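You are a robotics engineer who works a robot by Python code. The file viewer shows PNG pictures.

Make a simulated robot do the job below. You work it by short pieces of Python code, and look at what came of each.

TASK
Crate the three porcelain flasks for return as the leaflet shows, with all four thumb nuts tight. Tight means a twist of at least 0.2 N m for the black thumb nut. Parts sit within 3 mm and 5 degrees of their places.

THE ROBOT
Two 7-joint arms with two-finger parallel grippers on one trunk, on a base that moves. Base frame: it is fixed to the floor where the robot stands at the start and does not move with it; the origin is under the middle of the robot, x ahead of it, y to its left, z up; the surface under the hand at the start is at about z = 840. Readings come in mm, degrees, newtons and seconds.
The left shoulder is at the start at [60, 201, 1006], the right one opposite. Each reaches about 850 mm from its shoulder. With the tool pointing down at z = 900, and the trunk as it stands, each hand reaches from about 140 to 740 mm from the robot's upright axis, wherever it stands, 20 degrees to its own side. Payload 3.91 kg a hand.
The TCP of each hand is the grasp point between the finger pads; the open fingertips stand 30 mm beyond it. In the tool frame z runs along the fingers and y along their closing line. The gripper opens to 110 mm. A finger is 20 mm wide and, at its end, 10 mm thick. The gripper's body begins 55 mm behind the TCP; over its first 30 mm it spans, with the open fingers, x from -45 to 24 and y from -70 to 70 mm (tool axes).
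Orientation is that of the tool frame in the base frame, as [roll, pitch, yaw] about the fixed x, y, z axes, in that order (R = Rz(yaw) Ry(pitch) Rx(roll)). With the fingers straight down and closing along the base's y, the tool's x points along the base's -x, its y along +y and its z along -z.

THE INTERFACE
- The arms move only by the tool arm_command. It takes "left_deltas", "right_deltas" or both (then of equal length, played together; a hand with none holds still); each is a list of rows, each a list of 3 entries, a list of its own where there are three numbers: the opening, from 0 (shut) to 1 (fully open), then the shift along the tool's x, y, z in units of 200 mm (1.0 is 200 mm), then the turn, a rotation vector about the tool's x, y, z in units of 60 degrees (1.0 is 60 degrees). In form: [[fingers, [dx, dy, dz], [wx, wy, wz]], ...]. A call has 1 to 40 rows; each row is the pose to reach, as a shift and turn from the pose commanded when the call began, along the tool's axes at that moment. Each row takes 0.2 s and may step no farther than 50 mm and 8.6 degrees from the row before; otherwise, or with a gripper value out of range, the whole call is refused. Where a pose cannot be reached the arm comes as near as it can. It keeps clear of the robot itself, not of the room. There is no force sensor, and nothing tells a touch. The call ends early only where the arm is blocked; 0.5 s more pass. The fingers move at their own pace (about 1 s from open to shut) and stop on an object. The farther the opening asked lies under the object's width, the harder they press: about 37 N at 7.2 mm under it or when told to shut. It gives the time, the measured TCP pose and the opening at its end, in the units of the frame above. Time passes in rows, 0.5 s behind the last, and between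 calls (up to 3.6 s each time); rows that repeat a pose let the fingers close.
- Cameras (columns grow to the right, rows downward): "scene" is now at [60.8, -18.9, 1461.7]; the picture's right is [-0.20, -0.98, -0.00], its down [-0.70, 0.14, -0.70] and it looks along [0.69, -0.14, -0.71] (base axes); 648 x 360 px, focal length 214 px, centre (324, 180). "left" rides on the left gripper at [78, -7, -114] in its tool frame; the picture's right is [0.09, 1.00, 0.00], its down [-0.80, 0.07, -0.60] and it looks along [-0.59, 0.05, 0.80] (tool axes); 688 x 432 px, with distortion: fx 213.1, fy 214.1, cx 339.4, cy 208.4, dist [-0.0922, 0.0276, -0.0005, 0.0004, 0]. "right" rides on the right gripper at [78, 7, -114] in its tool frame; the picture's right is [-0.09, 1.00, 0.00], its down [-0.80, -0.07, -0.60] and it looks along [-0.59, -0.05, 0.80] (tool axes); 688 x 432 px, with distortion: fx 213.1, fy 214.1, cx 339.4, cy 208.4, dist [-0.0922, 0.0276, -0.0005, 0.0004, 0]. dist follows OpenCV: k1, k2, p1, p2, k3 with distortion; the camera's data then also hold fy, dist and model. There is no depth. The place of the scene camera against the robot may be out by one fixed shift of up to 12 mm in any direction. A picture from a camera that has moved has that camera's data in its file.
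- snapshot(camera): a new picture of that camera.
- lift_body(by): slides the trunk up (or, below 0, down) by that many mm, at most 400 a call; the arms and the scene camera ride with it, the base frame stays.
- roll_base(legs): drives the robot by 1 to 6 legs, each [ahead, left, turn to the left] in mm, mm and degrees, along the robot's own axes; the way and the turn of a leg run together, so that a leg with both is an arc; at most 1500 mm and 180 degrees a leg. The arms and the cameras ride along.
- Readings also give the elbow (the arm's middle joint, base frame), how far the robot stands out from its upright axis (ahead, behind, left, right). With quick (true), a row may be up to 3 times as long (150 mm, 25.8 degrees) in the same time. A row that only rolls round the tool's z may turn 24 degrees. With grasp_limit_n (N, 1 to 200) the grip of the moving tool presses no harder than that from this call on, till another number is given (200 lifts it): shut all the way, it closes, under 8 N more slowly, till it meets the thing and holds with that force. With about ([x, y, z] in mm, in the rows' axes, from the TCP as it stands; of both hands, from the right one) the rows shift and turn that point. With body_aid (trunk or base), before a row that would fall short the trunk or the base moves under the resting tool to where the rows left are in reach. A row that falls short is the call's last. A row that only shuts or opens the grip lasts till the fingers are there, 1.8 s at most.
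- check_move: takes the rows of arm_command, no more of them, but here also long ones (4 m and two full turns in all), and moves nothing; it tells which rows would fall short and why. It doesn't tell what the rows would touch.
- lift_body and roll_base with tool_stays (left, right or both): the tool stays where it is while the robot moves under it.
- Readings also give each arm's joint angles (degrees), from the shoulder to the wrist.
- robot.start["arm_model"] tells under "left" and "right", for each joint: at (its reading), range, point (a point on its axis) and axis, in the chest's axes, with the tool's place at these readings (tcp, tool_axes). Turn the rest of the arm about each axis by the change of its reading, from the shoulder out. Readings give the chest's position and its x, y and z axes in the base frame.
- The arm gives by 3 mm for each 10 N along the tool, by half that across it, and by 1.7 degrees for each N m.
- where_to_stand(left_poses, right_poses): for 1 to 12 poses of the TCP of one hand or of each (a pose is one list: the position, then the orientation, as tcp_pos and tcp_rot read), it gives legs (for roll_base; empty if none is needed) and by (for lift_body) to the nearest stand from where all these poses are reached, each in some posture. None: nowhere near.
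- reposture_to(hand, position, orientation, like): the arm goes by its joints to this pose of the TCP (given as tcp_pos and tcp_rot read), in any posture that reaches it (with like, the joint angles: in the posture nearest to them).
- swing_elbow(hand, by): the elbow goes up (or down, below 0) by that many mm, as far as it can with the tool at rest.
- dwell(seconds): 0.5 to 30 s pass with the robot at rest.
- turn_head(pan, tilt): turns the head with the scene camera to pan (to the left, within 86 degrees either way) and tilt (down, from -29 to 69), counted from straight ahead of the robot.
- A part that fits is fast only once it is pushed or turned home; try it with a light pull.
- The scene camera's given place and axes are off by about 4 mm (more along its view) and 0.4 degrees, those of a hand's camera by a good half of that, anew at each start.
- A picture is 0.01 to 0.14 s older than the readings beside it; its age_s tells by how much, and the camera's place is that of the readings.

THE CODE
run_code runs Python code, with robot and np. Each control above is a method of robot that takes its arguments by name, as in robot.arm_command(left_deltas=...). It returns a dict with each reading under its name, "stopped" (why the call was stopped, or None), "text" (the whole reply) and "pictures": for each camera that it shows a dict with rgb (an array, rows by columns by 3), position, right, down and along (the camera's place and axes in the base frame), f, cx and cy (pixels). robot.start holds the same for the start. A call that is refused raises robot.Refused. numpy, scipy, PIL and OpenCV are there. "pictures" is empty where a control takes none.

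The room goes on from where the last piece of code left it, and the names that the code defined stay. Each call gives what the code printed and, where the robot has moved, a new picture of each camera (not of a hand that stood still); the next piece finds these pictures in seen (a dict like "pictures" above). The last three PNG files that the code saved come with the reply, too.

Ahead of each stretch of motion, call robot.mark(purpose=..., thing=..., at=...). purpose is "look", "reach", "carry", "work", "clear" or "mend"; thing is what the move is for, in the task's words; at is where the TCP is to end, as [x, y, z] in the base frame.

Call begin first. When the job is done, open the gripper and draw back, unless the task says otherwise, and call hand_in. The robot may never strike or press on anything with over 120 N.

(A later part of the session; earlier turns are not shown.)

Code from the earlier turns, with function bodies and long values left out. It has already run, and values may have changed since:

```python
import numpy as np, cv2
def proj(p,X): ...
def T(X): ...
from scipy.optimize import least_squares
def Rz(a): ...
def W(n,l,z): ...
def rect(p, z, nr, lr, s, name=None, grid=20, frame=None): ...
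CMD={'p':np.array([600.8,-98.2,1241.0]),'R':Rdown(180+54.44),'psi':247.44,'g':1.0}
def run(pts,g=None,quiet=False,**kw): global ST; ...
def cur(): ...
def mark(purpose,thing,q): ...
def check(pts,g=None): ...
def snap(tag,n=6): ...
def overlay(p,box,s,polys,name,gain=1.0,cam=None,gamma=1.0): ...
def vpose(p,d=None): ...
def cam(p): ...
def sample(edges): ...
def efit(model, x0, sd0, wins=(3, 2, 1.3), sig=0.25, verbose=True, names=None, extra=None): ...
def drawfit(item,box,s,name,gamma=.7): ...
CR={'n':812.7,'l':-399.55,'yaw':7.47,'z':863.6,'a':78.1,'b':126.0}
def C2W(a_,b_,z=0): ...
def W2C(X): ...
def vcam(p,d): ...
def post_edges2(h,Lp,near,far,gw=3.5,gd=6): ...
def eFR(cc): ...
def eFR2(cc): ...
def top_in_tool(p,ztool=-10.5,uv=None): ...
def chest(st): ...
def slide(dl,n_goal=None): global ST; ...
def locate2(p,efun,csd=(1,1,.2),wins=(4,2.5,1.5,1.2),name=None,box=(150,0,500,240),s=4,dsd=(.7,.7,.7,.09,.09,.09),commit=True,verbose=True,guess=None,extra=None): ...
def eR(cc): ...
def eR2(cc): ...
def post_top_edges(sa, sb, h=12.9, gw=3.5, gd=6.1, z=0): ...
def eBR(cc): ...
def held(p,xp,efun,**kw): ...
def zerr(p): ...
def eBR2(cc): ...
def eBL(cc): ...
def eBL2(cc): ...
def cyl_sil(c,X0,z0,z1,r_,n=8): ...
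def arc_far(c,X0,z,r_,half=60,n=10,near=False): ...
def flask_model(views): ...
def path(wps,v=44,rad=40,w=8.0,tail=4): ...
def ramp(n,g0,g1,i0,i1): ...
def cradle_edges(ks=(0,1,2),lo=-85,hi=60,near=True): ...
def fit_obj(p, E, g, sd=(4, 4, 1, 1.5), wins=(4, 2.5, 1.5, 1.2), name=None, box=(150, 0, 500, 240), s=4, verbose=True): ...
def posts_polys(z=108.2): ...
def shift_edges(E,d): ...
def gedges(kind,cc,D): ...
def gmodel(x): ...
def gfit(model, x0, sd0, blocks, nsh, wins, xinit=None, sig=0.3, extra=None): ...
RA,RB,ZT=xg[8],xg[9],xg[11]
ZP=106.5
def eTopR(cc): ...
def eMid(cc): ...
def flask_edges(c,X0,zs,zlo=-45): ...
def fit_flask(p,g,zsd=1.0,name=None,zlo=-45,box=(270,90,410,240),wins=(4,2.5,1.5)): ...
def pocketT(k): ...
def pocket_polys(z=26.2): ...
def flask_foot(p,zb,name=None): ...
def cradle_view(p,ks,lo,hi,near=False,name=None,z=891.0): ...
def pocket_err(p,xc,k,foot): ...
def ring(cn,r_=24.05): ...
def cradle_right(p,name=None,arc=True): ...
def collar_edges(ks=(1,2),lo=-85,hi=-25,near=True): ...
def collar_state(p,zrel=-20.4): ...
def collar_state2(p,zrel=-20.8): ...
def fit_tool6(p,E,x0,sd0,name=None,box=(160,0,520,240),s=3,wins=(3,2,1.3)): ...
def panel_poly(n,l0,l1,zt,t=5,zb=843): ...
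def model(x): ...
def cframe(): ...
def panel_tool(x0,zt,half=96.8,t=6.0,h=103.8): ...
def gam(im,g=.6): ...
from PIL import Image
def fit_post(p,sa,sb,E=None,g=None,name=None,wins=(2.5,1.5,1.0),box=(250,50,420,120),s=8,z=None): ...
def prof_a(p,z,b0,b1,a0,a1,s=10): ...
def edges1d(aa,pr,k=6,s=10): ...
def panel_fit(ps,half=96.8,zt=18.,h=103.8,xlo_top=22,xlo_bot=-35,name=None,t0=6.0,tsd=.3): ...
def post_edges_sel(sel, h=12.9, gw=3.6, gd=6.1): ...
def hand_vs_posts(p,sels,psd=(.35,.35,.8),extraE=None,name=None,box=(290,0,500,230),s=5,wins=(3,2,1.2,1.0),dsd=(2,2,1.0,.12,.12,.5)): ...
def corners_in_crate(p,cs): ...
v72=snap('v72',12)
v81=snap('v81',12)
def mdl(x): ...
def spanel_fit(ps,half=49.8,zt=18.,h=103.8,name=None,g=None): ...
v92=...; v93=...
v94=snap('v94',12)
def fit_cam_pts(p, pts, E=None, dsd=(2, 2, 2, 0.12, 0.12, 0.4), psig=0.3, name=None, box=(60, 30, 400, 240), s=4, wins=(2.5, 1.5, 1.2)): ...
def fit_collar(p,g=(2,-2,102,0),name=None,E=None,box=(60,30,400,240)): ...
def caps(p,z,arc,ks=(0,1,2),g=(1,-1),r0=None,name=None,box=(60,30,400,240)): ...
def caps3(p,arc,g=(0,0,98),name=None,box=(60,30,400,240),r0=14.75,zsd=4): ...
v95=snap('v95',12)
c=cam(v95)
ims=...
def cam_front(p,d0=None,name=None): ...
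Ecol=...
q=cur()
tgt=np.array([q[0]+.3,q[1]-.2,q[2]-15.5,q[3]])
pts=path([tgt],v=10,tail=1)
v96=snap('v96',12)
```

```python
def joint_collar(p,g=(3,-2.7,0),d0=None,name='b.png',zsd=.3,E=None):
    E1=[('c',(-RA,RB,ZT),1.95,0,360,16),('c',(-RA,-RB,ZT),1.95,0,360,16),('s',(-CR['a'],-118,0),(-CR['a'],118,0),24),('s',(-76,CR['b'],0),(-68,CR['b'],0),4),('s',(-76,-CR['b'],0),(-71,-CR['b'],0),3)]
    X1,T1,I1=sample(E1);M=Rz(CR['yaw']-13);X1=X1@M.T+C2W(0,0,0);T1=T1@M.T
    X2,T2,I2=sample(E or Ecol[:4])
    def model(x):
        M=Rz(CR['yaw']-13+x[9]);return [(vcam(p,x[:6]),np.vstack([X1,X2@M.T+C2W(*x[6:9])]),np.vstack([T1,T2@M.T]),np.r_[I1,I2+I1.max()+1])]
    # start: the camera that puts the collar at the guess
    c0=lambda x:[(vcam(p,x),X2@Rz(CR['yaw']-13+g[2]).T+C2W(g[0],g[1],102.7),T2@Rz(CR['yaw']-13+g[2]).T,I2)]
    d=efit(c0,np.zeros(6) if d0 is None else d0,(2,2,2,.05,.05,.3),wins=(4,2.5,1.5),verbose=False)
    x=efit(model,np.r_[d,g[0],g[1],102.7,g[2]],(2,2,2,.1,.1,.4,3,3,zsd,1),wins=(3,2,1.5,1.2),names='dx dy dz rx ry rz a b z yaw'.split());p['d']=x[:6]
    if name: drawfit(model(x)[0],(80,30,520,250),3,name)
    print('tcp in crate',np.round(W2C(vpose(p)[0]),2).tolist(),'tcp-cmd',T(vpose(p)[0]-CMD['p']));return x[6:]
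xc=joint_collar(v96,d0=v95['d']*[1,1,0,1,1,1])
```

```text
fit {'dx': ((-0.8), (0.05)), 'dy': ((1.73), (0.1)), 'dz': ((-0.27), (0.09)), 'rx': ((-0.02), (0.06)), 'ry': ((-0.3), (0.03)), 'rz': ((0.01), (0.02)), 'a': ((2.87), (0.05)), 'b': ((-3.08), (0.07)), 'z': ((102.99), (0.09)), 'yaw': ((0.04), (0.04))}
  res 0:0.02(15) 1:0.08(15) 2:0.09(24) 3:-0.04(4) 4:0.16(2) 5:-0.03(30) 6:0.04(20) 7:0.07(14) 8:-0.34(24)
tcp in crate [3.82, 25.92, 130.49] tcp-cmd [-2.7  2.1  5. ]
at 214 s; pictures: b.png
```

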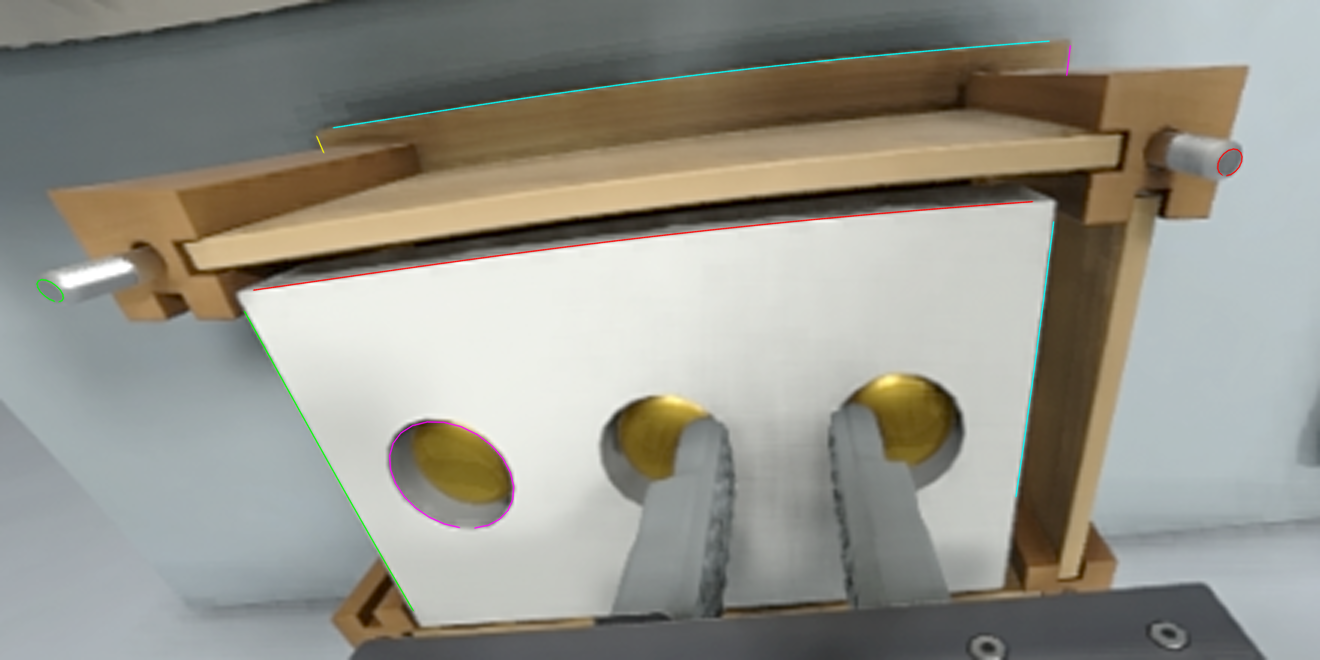

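```python
q=cur()
run([q+np.array([-3.7,4.9,-.3,0])*t for t in(.3,.65,1.)])
v97=snap('v97',12)
xc=joint_collar(v97,g=(-.5,1.5,0),d0=v96['d'])
def capsfit(p,ks=(0,1,2),arcs=None,z=94.6,g=(0,0),name=None):
    c=cam(p);out=[];ims=[]
    for k in ks:
        arc=arcs[k]
        def model(x):
            X,Tn,ID=sample([('c',(0,0,0),14.75,arc[0],arc[1],24)]);M=Rz(CR['yaw']-13)
            return [(c,X@M.T+C2W(x[0],x[1],z),Tn@M.T,ID)]
        x=efit(model,[g[0],g[1]+(1-k)*57.9],[2,2],wins=(3,2,1.2),verbose=False);out.append(x-[0,(1-k)*57.9]);ims.append(model(x)[0][1])
    print('caps off their places',np.round(out,2).tolist())
    if name: overlay(c,(180,120,440,240),5,ims,name,gamma=.7)
capsfit(v96,ks=(2,),arcs={2:(-120,30)},g=(2,-2))
capsfit(v97,ks=(2,),arcs={2:(-120,30)},g=(0,0),name='a.png')
```

```text
t 215.1 stopped None cmd [ 793.6 -377.9  990.2] 179.8 meas-cmd [-2.1 -1.6  4.8] rot [0.1, 0.1, -0.1] w 23.7 
  q [69.0, 48.3, -70.2, 66.8, 57.5, 75.8, -62.8] elbow [ 654.1 -106.3 1277.1] chest z 1145.8
fit {'dx': ((-0.4), (0.05)), 'dy': ((2.17), (0.1)), 'dz': ((0.53), (0.09)), 'rx': ((0.05), (0.06)), 'ry': ((-0.1), (0.03)), 'rz': ((0.02), (0.02)), 'a': ((-0.08), (0.05)), 'b': ((0.69), (0.06)), 'z': ((103.02), (0.08)), 'yaw': ((0.08), (0.04))}
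  res 0:-0.04(15) 1:0.05(15) 2:0.05(23) 3:-0.11(3) 4:0.36(2) 5:-0.03(30) 6:0.06(20) 7:0.02(14) 8:-0.37(23)
tcp in crate [0.96, 29.85, 130.36] tcp-cmd [-1.8  1.2  5.2]
caps off their places [[2.42, -2.27]]
caps off their places [[2.2, -1.93]]
at 215 s; pictures: scene, right, b.png, a.png
```

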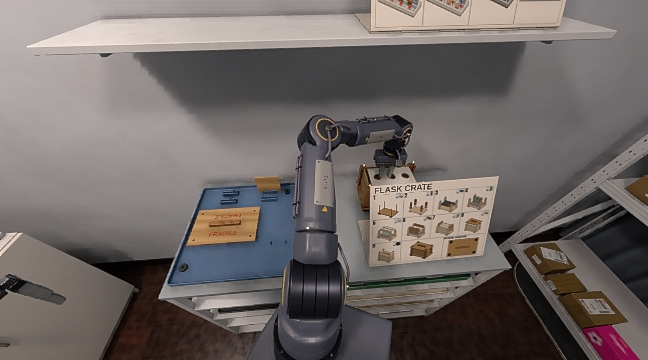

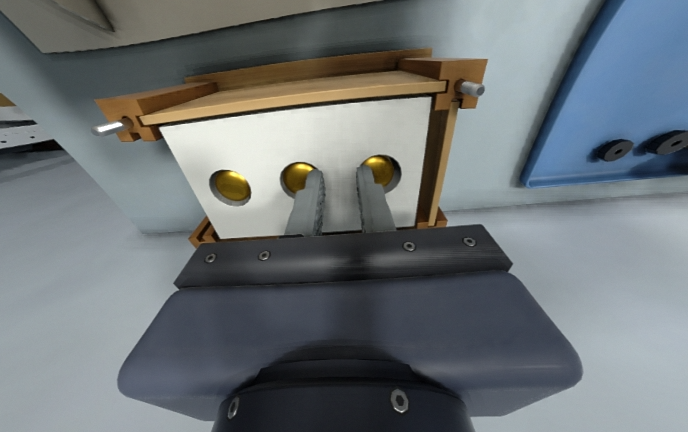

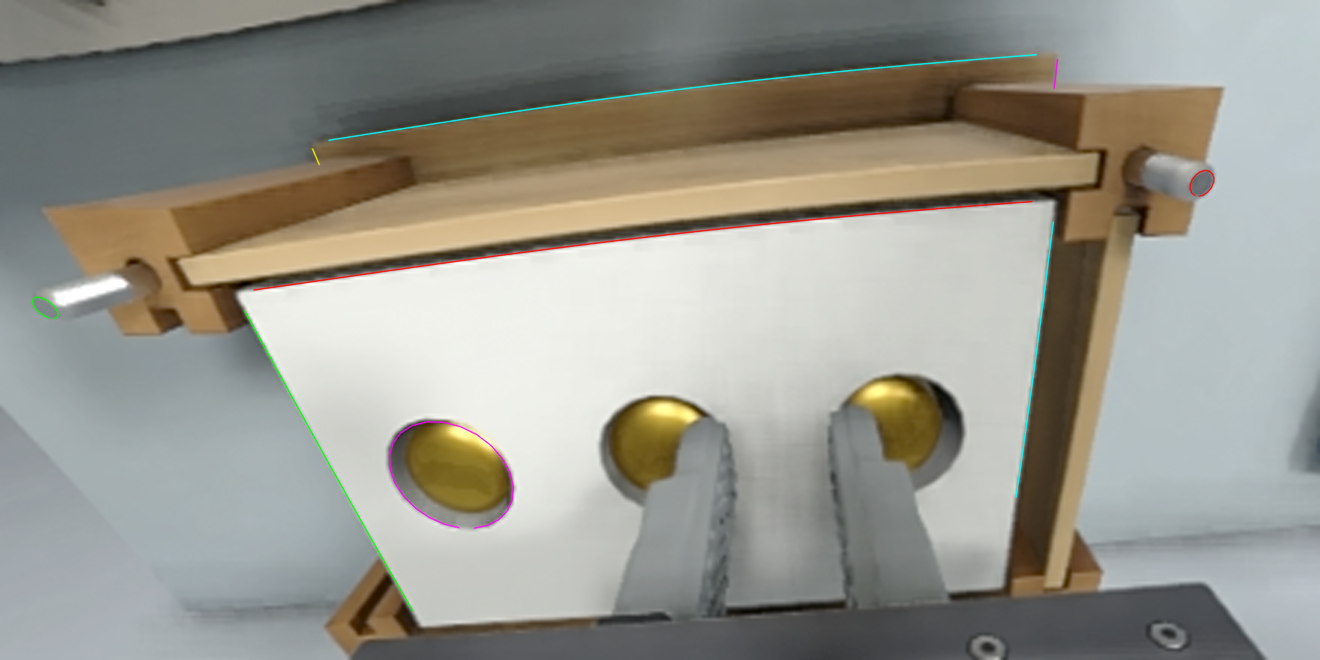

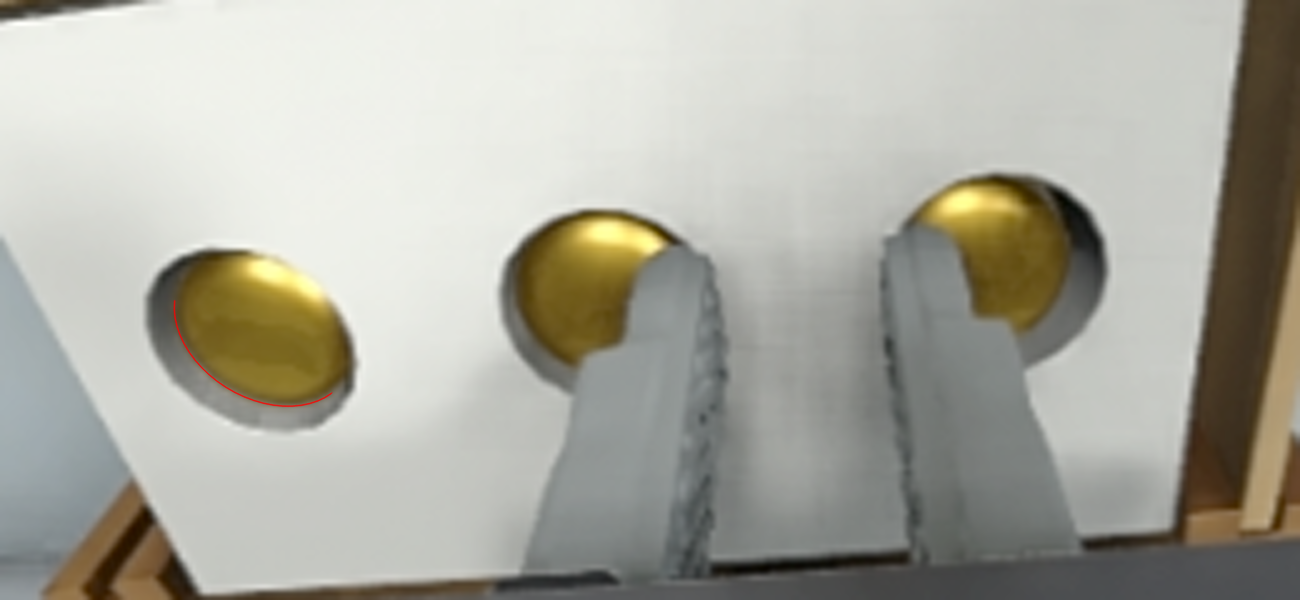

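```python
def caps_multi(items,g=(1.5,-1.2),name=None):
    # items: (view, k, arc); unknown: z, r, and a,b of each cap
    def model(x):
        out=[];M=Rz(CR['yaw']-13)
        for p,k,arc in items:
            X,Tn,ID=sample([('c',(0,0,0),x[1],arc[0],arc[1],int((arc[1]-arc[0])/6))])
            out.append((cam(p),X@M.T+C2W(x[2+2*k],x[3+2*k]+(1-k)*57.9,x[0]),Tn@M.T,ID))
        return out
    x=efit(model,np.r_[95.5,14.5,np.tile(g,3)],[3,.6,3,3,3,3,3,3],wins=(3,2,1.2),names='z r a0 b0 a1 b1 a2 b2'.split())
    if name:
        p=items[-1][0];overlay(cam(p),(180,120,440,240),5,[m[1] for m,i in zip(model(x),items) if i[0] is p],name,gamma=.7)
    return x
it=[(v94,0,(-120,40)),(v94,1,(-130,20)),(v94,2,(-140,10)),(v95,2,(-130,30)),(v95,0,(40,100)),(v95,1,(-130,-80)),(v95,1,(10,50)),(v96,0,(40,100)),(v96,1,(-130,-60)),(v96,2,(-130,30))]
x=caps_multi(it,name='a.png')
it=[(v97,0,(35,150)),(v97,1,(-170,-40)),(v97,2,(-160,70))]
def caps_one(items,z,r,g=(1,-1),name=None):
    def model(x):
        out=[];M=Rz(CR['yaw']-13)
        for p,k,arc in items:
            X,Tn,ID=sample([('c',(0,0,0),r,arc[0],arc[1],int((arc[1]-arc[0])/6))])
            out.append((cam(p),X@M.T+C2W(x[2*k],x[1+2*k]+(1-k)*57.9,z),Tn@M.T,ID))
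        return out
    x=efit(model,np.tile(g,3),[3]*6,wins=(3,2,1.2),names='a0 b0 a1 b1 a2 b2'.split())
    if name:
        p=items[-1][0];overlay(cam(p),(180,120,440,240),5,[m[1] for m,i in zip(model(x),items) if i[0] is p],name,gamma=.7)
    return x
ZCAP,RCAP=x[0],x[1]
caps_one(it,ZCAP,RCAP,name='b.png')
```

```text
fit {'z': ((94.89), (0.27)), 'r': ((14.62), (0.1)), 'a0': ((2.03), (0.16)), 'b0': ((-1.85), (0.09)), 'a1': ((1.84), (0.14)), 'b1': ((-2.17), (0.12)), 'a2': ((2.17), (0.13)), 'b2': ((-1.89), (0.17))}
  res 0:0.01(24)
  res 0:-0.01(24)
  res 0:0.11(24)
  res 0:0.14(25)
  res 0:-0.23(5)
  res 0:0.33(5)
  res 0:0.02(6)
  res 0:-0.02(7)
  res 0:-0.05(6)
  res 0:-0.25(24)
fit {'a0': ((1.39), (0.13)), 'b0': ((-0.91), (0.08)), 'a1': ((0.93), (0.11)), 'b1': ((-1.84), (0.12)), 'a2': ((2.16), (0.08)), 'b2': ((-1.75), (0.08))}
  res 0:-0.09(17)
  res 0:0.06(16)
  res 0:-0.03(33)
at 215 s; pictures: a.png, b.png
```

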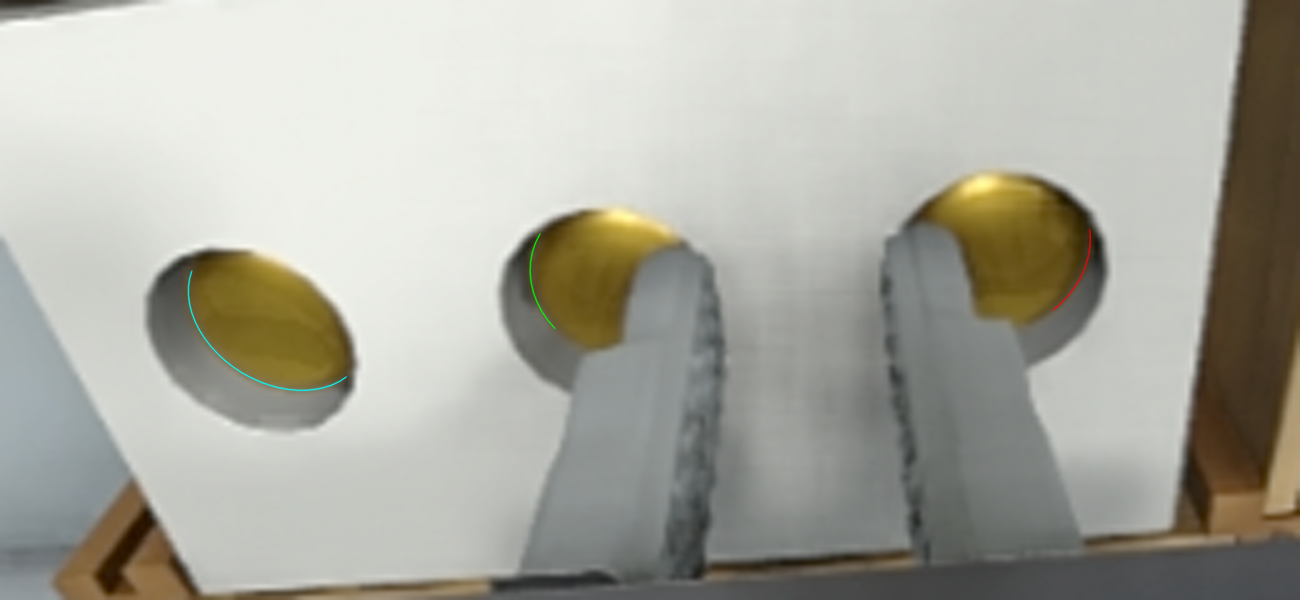

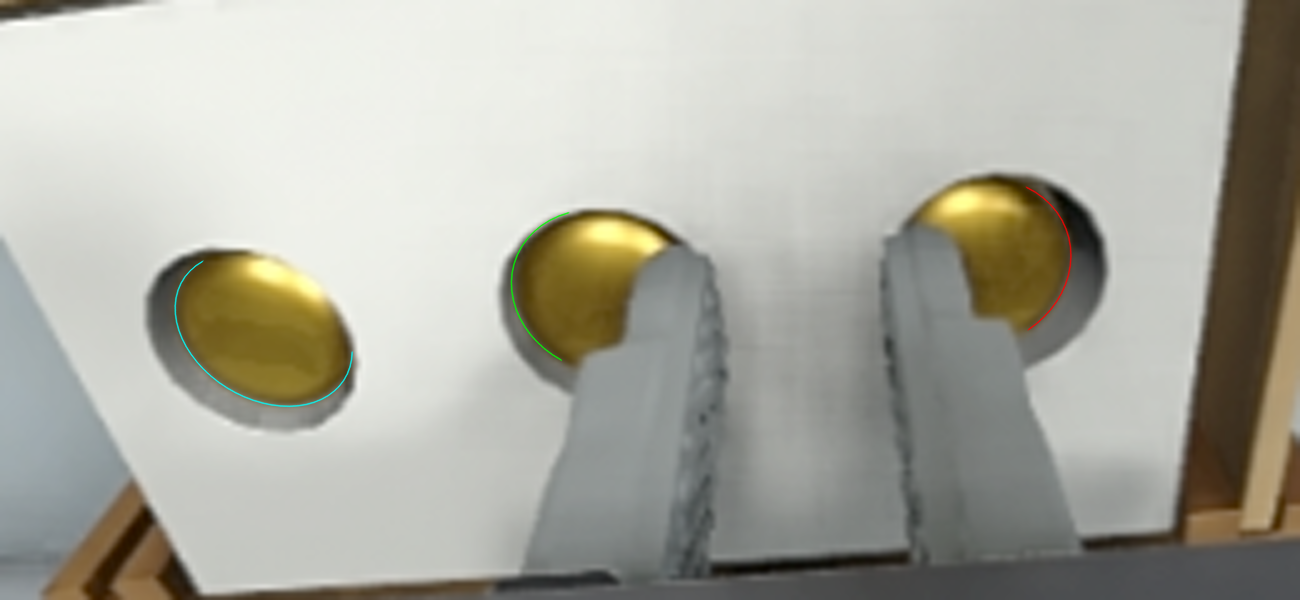

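```python
q=cur()
run([q+np.array([-2.3,1.5,0,0])*t for t in(.5,1.)])
v98=snap('v98',12)
xc=joint_collar(v98,g=(-2,1.8,0),d0=v97['d'])
it=[(v98,0,(35,150)),(v98,1,(-170,-40)),(v98,2,(-160,70))]
caps_one(it,ZCAP,RCAP,g=(0,0),name='a.png')
```

```text
t 216.0 stopped None cmd [ 791.3 -376.4  990.2] 179.8 meas-cmd [-2.3 -0.3  5. ] rot [0.3, 0.1, -0.1] w 23.7 
  q [68.4, 48.0, -70.3, 68.0, 57.4, 75.3, -63.2] elbow [ 651.7 -104.8 1277.6] chest z 1145.8
fit {'dx': ((0.9), (0.06)), 'dy': ((2.15), (0.11)), 'dz': ((0.46), (0.1)), 'rx': ((0.01), (0.06)), 'ry': ((-0.25), (0.04)), 'rz': ((0.06), (0.03)), 'a': ((-2.09), (0.06)), 'b': ((2.21), (0.07)), 'z': ((103.52), (0.1)), 'yaw': ((0.06), (0.04))}
  res 0:-0.12(15) 1:0.12(15) 2:0.09(23) 3:-0.10(3) 4:0.11(2) 5:0.01(30) 6:0.08(20) 7:0.05(14) 8:-0.34(21)
tcp in crate [-1.5, 31.85, 130.51] tcp-cmd [-2.   1.7  5.4]
fit {'a0': ((-0.07), (0.15)), 'b0': ((0.86), (0.08)), 'a1': ((-0.4), (0.16)), 'b1': ((-1.88), (0.16)), 'a2': ((0.28), (0.08)), 'b2': ((-0.31), (0.08))}
  res 0:0.03(18)
  res 0:-0.01(17)
  res 0:0.04(33)
at 216 s; pictures: scene, b.png, a.png
```

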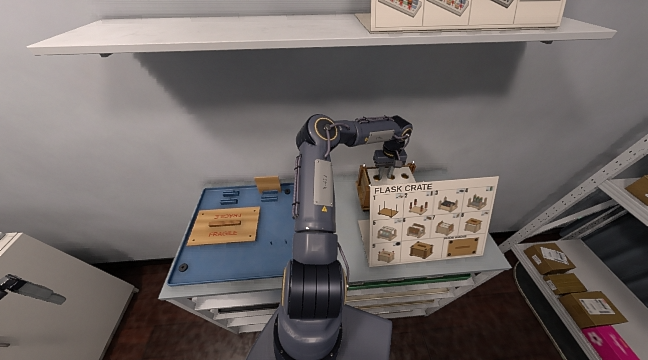

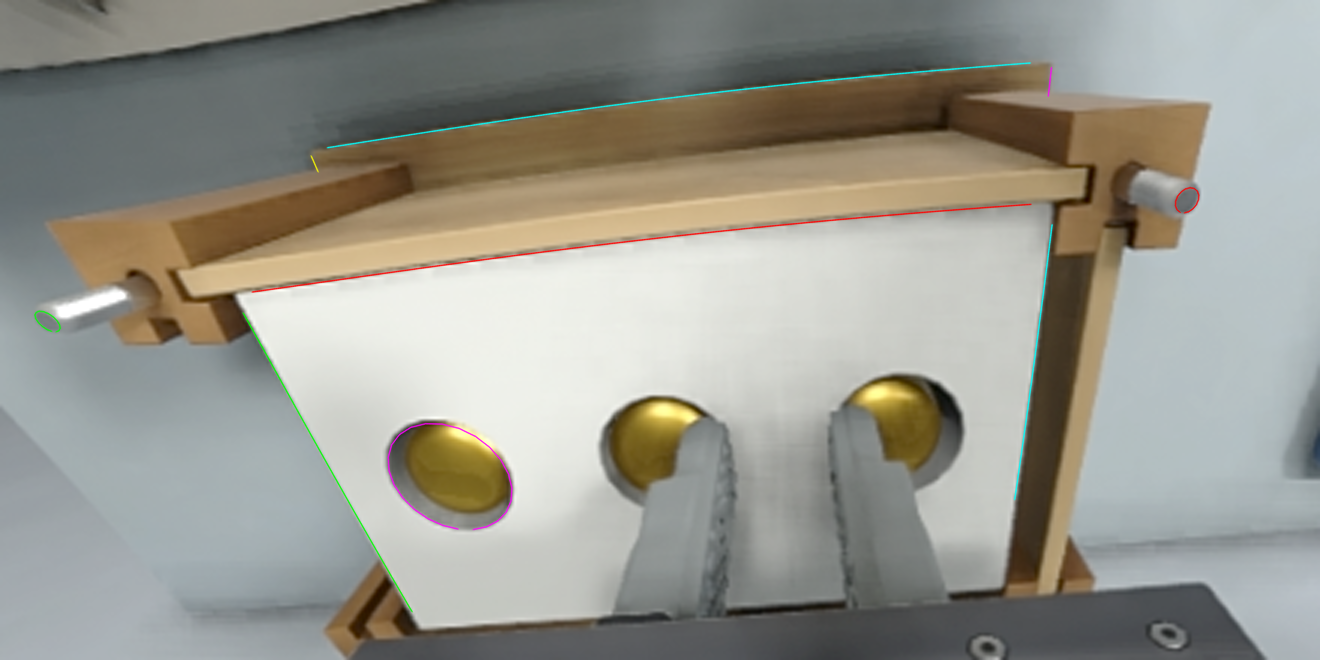

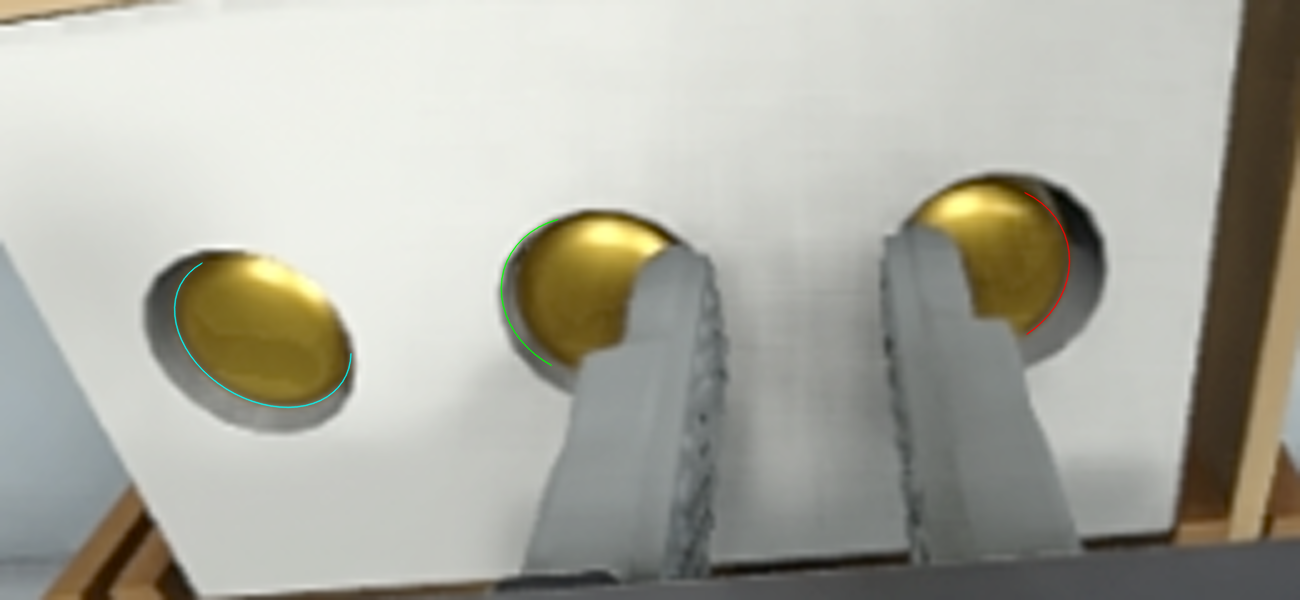

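```python
q=cur()
run([q+np.array([1.7,-1.7,0,0])*t for t in(.5,1.)])
v99=snap('v99',12)
xc=joint_collar(v99,g=(-.4,.5,0),d0=v98['d'])
it=[(v99,0,(35,130)),(v99,1,(-150,-40)),(v99,2,(-150,50))]
caps_one(it,ZCAP,RCAP,g=(.7,-.3),name='a.png')
```

```text
t 216.7 stopped None cmd [ 793.  -378.1  990.2] 179.8 meas-cmd [-2.3  1.1  3.9] rot [0.1, -0.1, 0.0] w 23.7 
  q [69.1, 48.3, -70.0, 66.9, 57.4, 76.0, -62.9] elbow [ 653.1 -108.4 1277.8] chest z 1145.8
fit {'dx': ((0.16), (0.05)), 'dy': ((1.79), (0.1)), 'dz': ((1.08), (0.1)), 'rx': ((-0.03), (0.06)), 'ry': ((-0.26), (0.04)), 'rz': ((0.03), (0.02)), 'a': ((-1.61), (0.05)), 'b': ((1.7), (0.06)), 'z': ((103.08), (0.09)), 'yaw': ((0.16), (0.04))}
  res 0:-0.01(16) 1:0.07(15) 2:0.11(23) 3:-0.06(3) 4:0.21(3) 5:-0.01(30) 6:0.07(20) 7:0.05(14) 8:-0.35(22)
tcp in crate [-0.73, 31.02, 130.25] tcp-cmd [-2.9  2.6  5.1]
fit {'a0': ((0.08), (0.16)), 'b0': ((0.24), (0.08)), 'a1': ((-0.95), (0.15)), 'b1': ((-1.12), (0.13)), 'a2': ((0.88), (0.08)), 'b2': ((-0.8), (0.08))}
  res 0:-0.03(14)
  res 0:0.05(15)
  res 0:0.04(29)
at 217 s; pictures: scene, b.png, a.png
```

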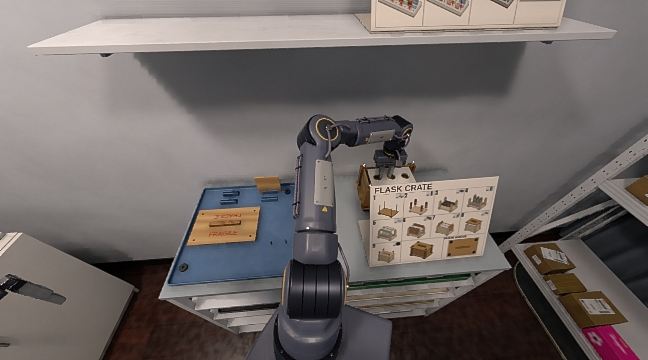

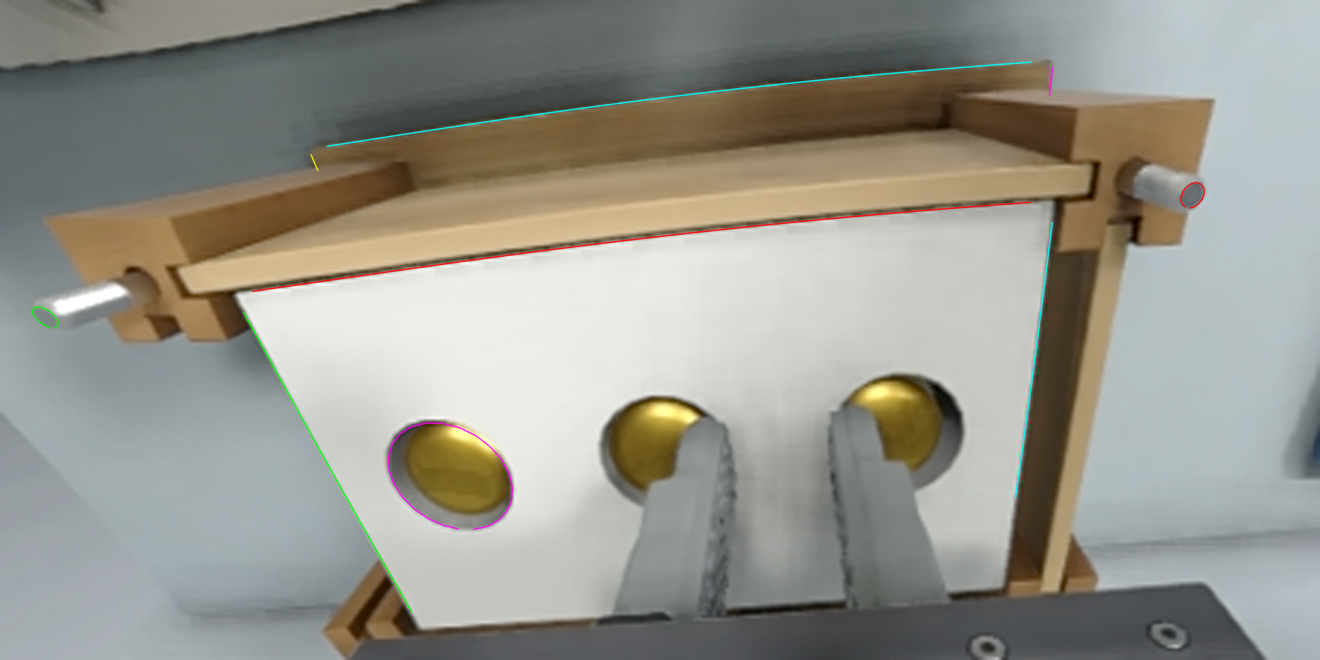

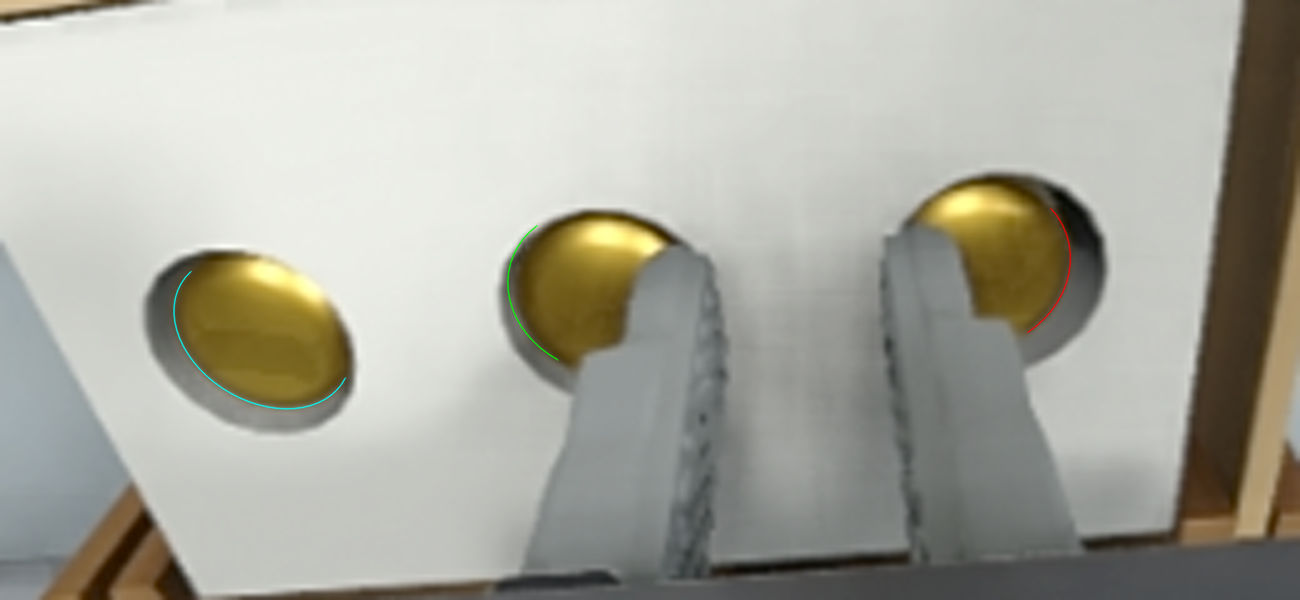

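```python
def prof_b(p,z,a0,a1,b0,b1,s=10):
    c=cam(p);bb=np.arange(b0,b1,1/s);aa=np.linspace(a0,a1,15)
    X=np.array([[C2W(a,b,z) for b in bb] for a in aa]);uv=proj(c,X.reshape(-1,3)).reshape(len(aa),len(bb),2).astype(np.float32)
    return bb,cv2.remap(p['f32'],uv[...,0],uv[...,1],cv2.INTER_CUBIC).mean(0)
for p in(v92,v93):
    E=[('c',(-RA,RB,ZT),1.95,0,360,16),('s',(-CR['a'],-118,0),(-CR['a'],118,0),24),('s',(-72,CR['b'],0),(50,CR['b'],0),14)]
    X,Tn,ID=sample(E);M=Rz(CR['yaw']-13);X=X@M.T+C2W(0,0,0);Tn=Tn@M.T
    p['d']=efit(lambda x:[(vcam(p,x),X,Tn,ID)],np.r_[W(-.5,1.8,.5),0,-.2,0],(2,2,.8,.1,.1,.4),wins=(3.5,2,1.2),names='dx dy dz rx ry rz'.split())
ims=[gam(rect(cam(p),CR['z'],(-40,70),(60,130),6,None,grid=10,frame=cframe()),.45) for p in(v92,v93,v94)]
Image.fromarray(np.hstack(ims)).save('a.png')
ims=[gam(overlay(p,(290,90,360,190),7,[],None),.45) for p in(v92,v93,v94)]
Image.fromarray(np.hstack(ims)).save('b.png')
for p in(v92,v93,v94): print(np.round(W2C(cam(p)['position']),1))
```

```text
fit {'dx': ((-0.76), (0.19)), 'dy': ((2.4), (0.17)), 'dz': ((-0.71), (1.16)), 'rx': ((0.07), (0.1)), 'ry': ((-0.25), (0.08)), 'rz': ((-0.06), (0.04))}
  res 0:-0.40(12) 1:-0.02(23) 2:0.04(14)
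fit {'dx': ((-0.29), (0.19)), 'dy': ((2.18), (0.16)), 'dz': ((-2.56), (1.15)), 'rx': ((-0.04), (0.08)), 'ry': ((-0.19), (0.08)), 'rz': ((-0.04), (0.04))}
  res 0:-0.38(13) 1:0.02(24) 2:0.03(14)
[-79.2 112.7 244.4]
[-78.7 114.2 242.9]
[-80.3 113.5 297.8]
at 217 s; pictures: a.png, b.png
```

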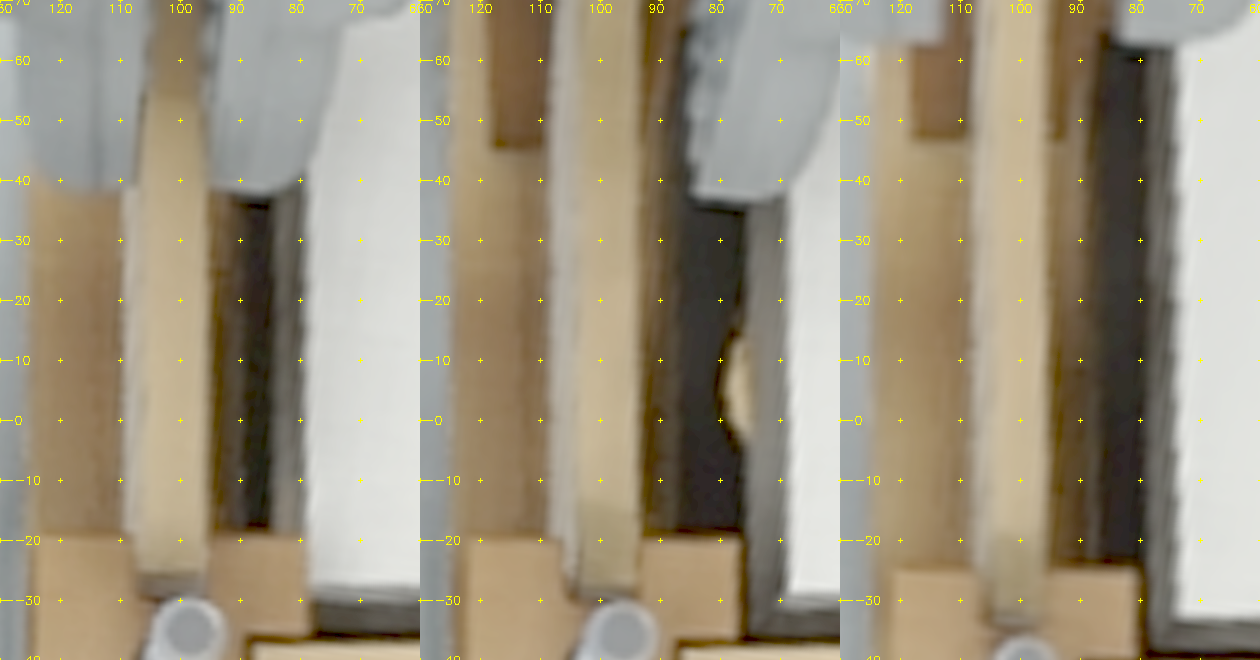

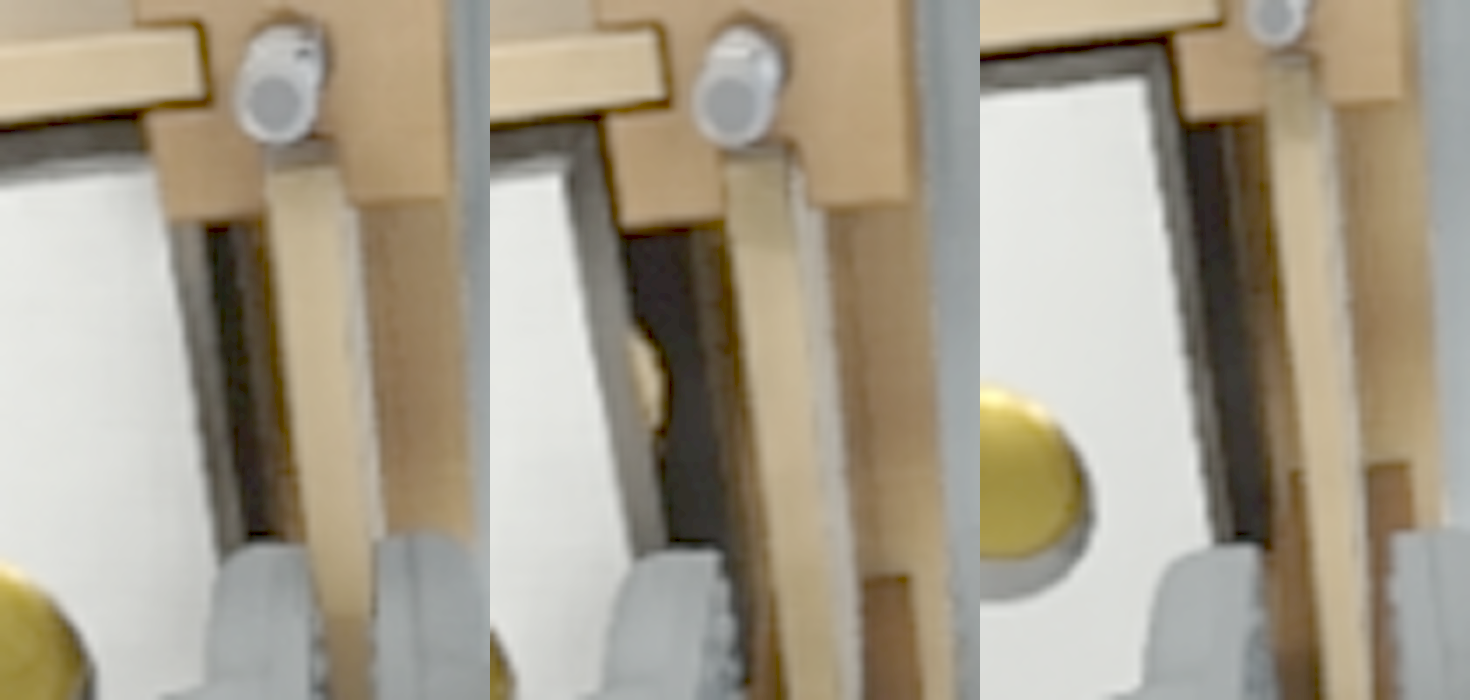

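```python
q=cur();q1=q+np.array([1.3,-1.2,0,0])
run([q1,q1],g=[0.2,0.36],quiet=True)
mark('clear','white collar',(q1[0],q1[1]+20,1046))
pts=path([(q1[0],q1[1],1025,179.8),(q1[0]+1,q1[1]+20,1046,183)],rad=15,v=25,tail=1)
run(pts,g=0.36)
v100=snap('v100',12)
Ec100=[('s',(-52.15,-85,0),(-52.15,85,0),30),('s',(-48,-89.85,0),(45,-89.85,0),20),('s',(-48,89.85,0),(20,89.85,0),14),('c',(0,-57.9,0),16.55,0,360,24),('c',(0,0,0),16.55,0,360,24),('c',(0,57.9,0),16.55,60,300,16)]
xc=joint_collar(v100,g=(0,.5,0),d0=v99['d'],E=Ec100)
it=[(v100,0,(-100,100)),(v100,1,(-130,50)),(v100,2,(-140,20))]
caps_one(it,96.0,RCAP,g=(1,-1),name='a.png')
```

```text
t 218.7 stopped None cmd [ 795.3 -359.3 1046. ] 183.0 meas-cmd [-5.3 -0.3  1.7] rot [0.2, -0.1, -0.2] w 39.8 
  q [64.4, 42.0, -72.6, 67.7, 51.9, 79.3, -63.0] elbow [ 635.1  -92.2 1312.4] chest z 1145.8
fit {'dx': ((-0.53), (0.1)), 'dy': ((0.72), (0.13)), 'dz': ((1.3), (0.14)), 'rx': ((-0.01), (0.05)), 'ry': ((-0.22), (0.04)), 'rz': ((-0.05), (0.03)), 'a': ((-1.06), (0.07)), 'b': ((0.72), (0.08)), 'z': ((102.82), (0.13)), 'yaw': ((0.32), (0.05))}
  res 0:-0.01(16) 1:0.15(15) 2:0.00(24) 3:-0.04(3) 4:0.15(3) 5:-0.14(30) 6:-0.02(20) 7:0.08(14) 8:-0.14(24) 9:-0.11(24) 10:-0.20(16)
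tcp in crate [-0.97, 48.14, 184.32] tcp-cmd [-5.4  0.9  3.4]
fit {'a0': ((3.23), (0.15)), 'b0': ((-1.17), (0.12)), 'a1': ((3.32), (0.2)), 'b1': ((-3.4), (0.15)), 'a2': ((3.59), (0.23)), 'b2': ((-0.48), (0.21))}
  res 0:0.01(29)
  res 0:-0.02(22)
  res 0:-0.29(21)
at 219 s; pictures: scene, right, b.png, a.png
```

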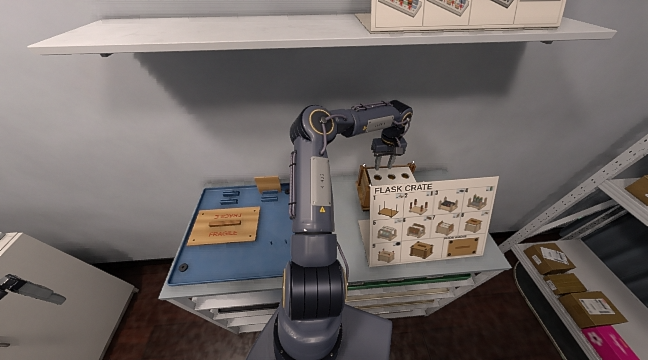

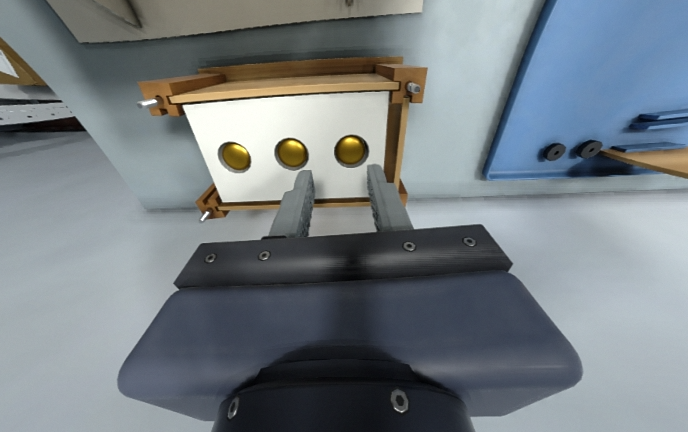

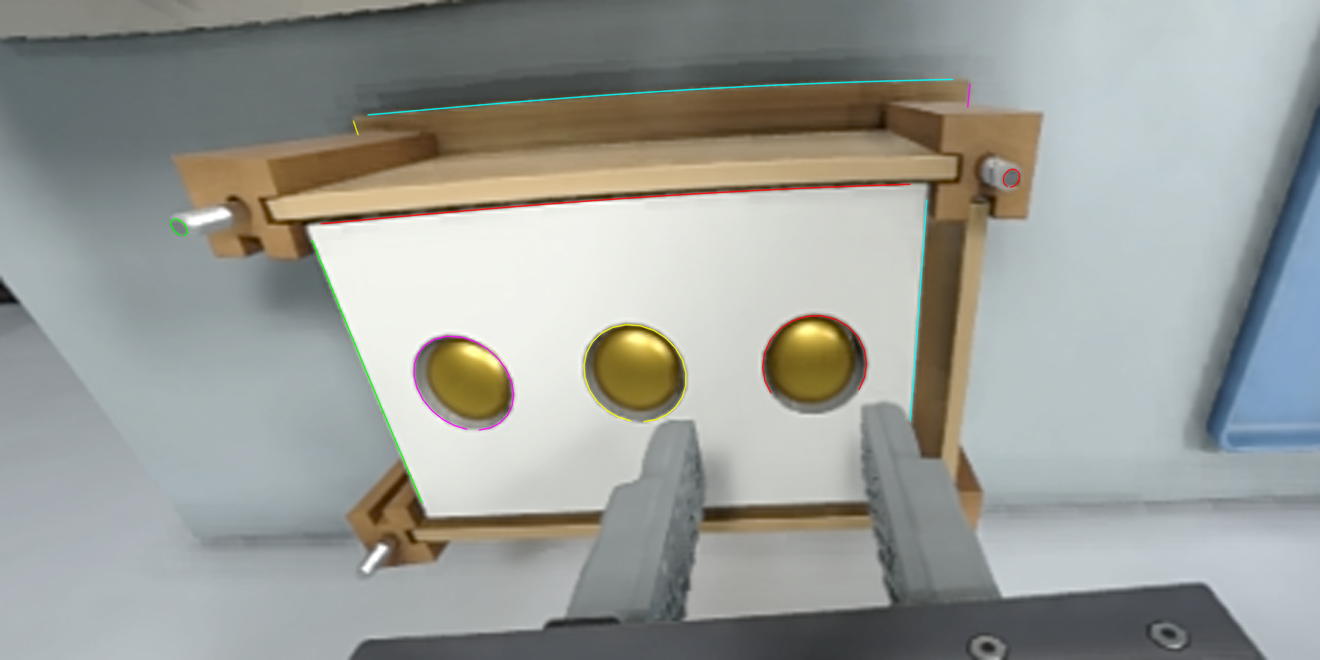

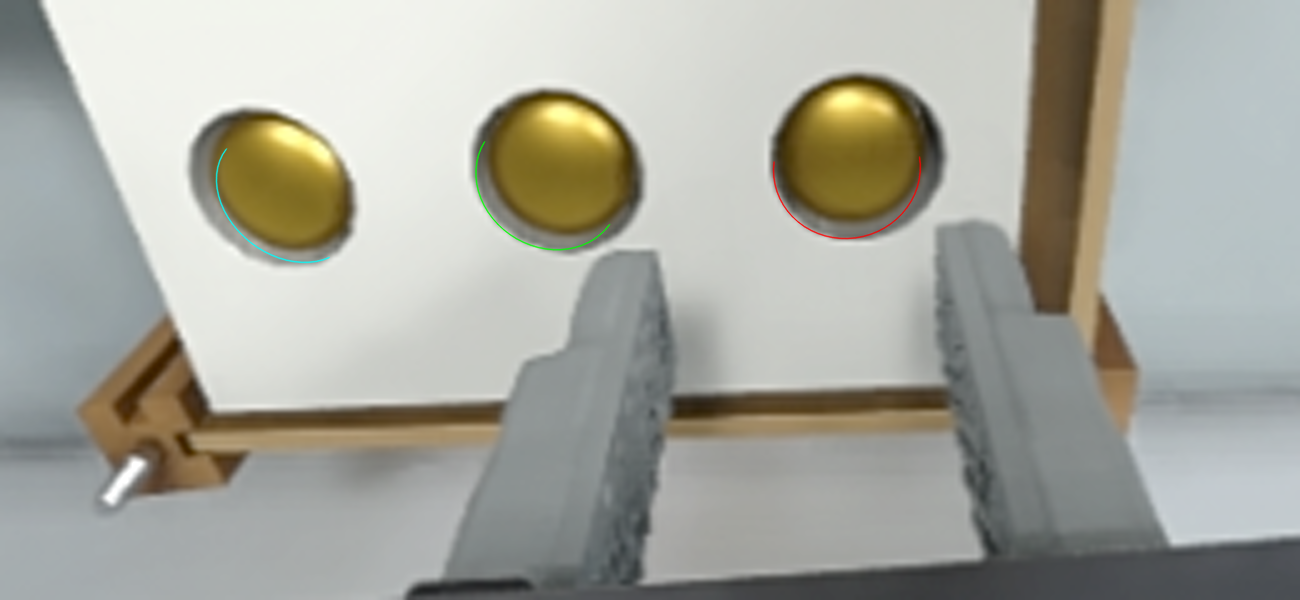

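```python
def goldfit(p,z):
    c=cam(p);s=8;out=[]
    for k in range(3):
        b0=(1-k)*57.9
        im=rect(c,CR['z']+z,(-22,22),(b0-22,b0+22),s,None,grid=0,frame=cframe()).astype(np.float32)
        sat=(im[...,0]-im[...,2])/(im[...,0]+8)
        m=(sat>0.30).astype(np.uint8);cs,_=cv2.findContours(m,cv2.RETR_EXTERNAL,cv2.CHAIN_APPROX_NONE);cc=max(cs,key=cv2.contourArea)[:,0].astype(float)
        r=least_squares(lambda x:np.hypot(*(cc-x[:2]).T)-x[2],[176,176,116],loss='soft_l1').x
        out.append((22-(r[1]+.5)/s,22-(r[0]+.5)/s,r[2]/s))
    return np.round(out,2).tolist()
for z in(94.5,96.5): print(z,goldfit(v100,z),'| v72',goldfit(v72,z),'| v81',goldfit(v81,z))
```

```text
94.5 [[0.07, 0.02, 15.11], [0.42, -0.63, 15.19], [1.21, -1.67, 14.84]] | v72 [[-2.17, 5.05, 15.6], [-1.67, 2.79, 15.45], [-1.6, 1.42, 15.98]] | v81 [[1.36, 5.09, 15.25], [2.01, 3.09, 15.37], [1.07, 1.59, 15.27]]
96.5 [[-0.72, -0.04, 14.97], [-0.36, -0.13, 15.04], [0.42, -0.59, 14.69]] | v72 [[-1.73, 3.9, 15.46], [-1.24, 2.12, 15.32], [-1.16, 1.23, 15.85]] | v81 [[0.83, 3.97, 15.13], [1.51, 2.44, 15.24], [0.56, 1.41, 15.16]]
at 219 s; pictures: none, as the robot has not moved
```

```python
mark('reach','second short wall panel',(850,111,964))
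pts=path([(805,-250,1046,200),(846,80,1015,266),(850,111,995,269.9)],rad=[50,20],tail=4);print(len(pts),check(pts)[:200])
run(pts,g=ramp(len(pts),.36,.3,0,5))
v101=snap('v101',8)
c=cam(v101)
x=efit(mdl,[847.5,111,50,0],[3,3,1,1],names='n l half yaw'.split(),wins=(3,2,1.2));drawfit(mdl(x)[0],(300,70,380,230),6,'a.png')
print(T(vpose(v101)[0]),T(vpose(v101)[0]-CMD['p']))
```

```text
15 every row is in reach
t 222.5 stopped None cmd [850. 111. 995.] 269.9 meas-cmd [-1.3  1.7  3.9] rot [-0.2, -0.3, 0.0] w 37.0 
  q [13.0, 51.0, -63.8, 67.1, 36.5, 67.4, -89.8] elbow [ 559.1  111.3 1325.8] chest z 1145.4
fit {'n': ((848.27), (0.05)), 'l': ((111.98), (0.09)), 'half': ((50.18), (0.09)), 'yaw': ((0.27), (0.1))}
  res 0:-0.08(30) 1:0.24(30) 2:0.15(5) 3:0.04(5) 4:-0.10(5)
[848.9 112.6 998.5] [-1.1  1.6  3.5]
at 223 s; pictures: scene, right, a.png
```

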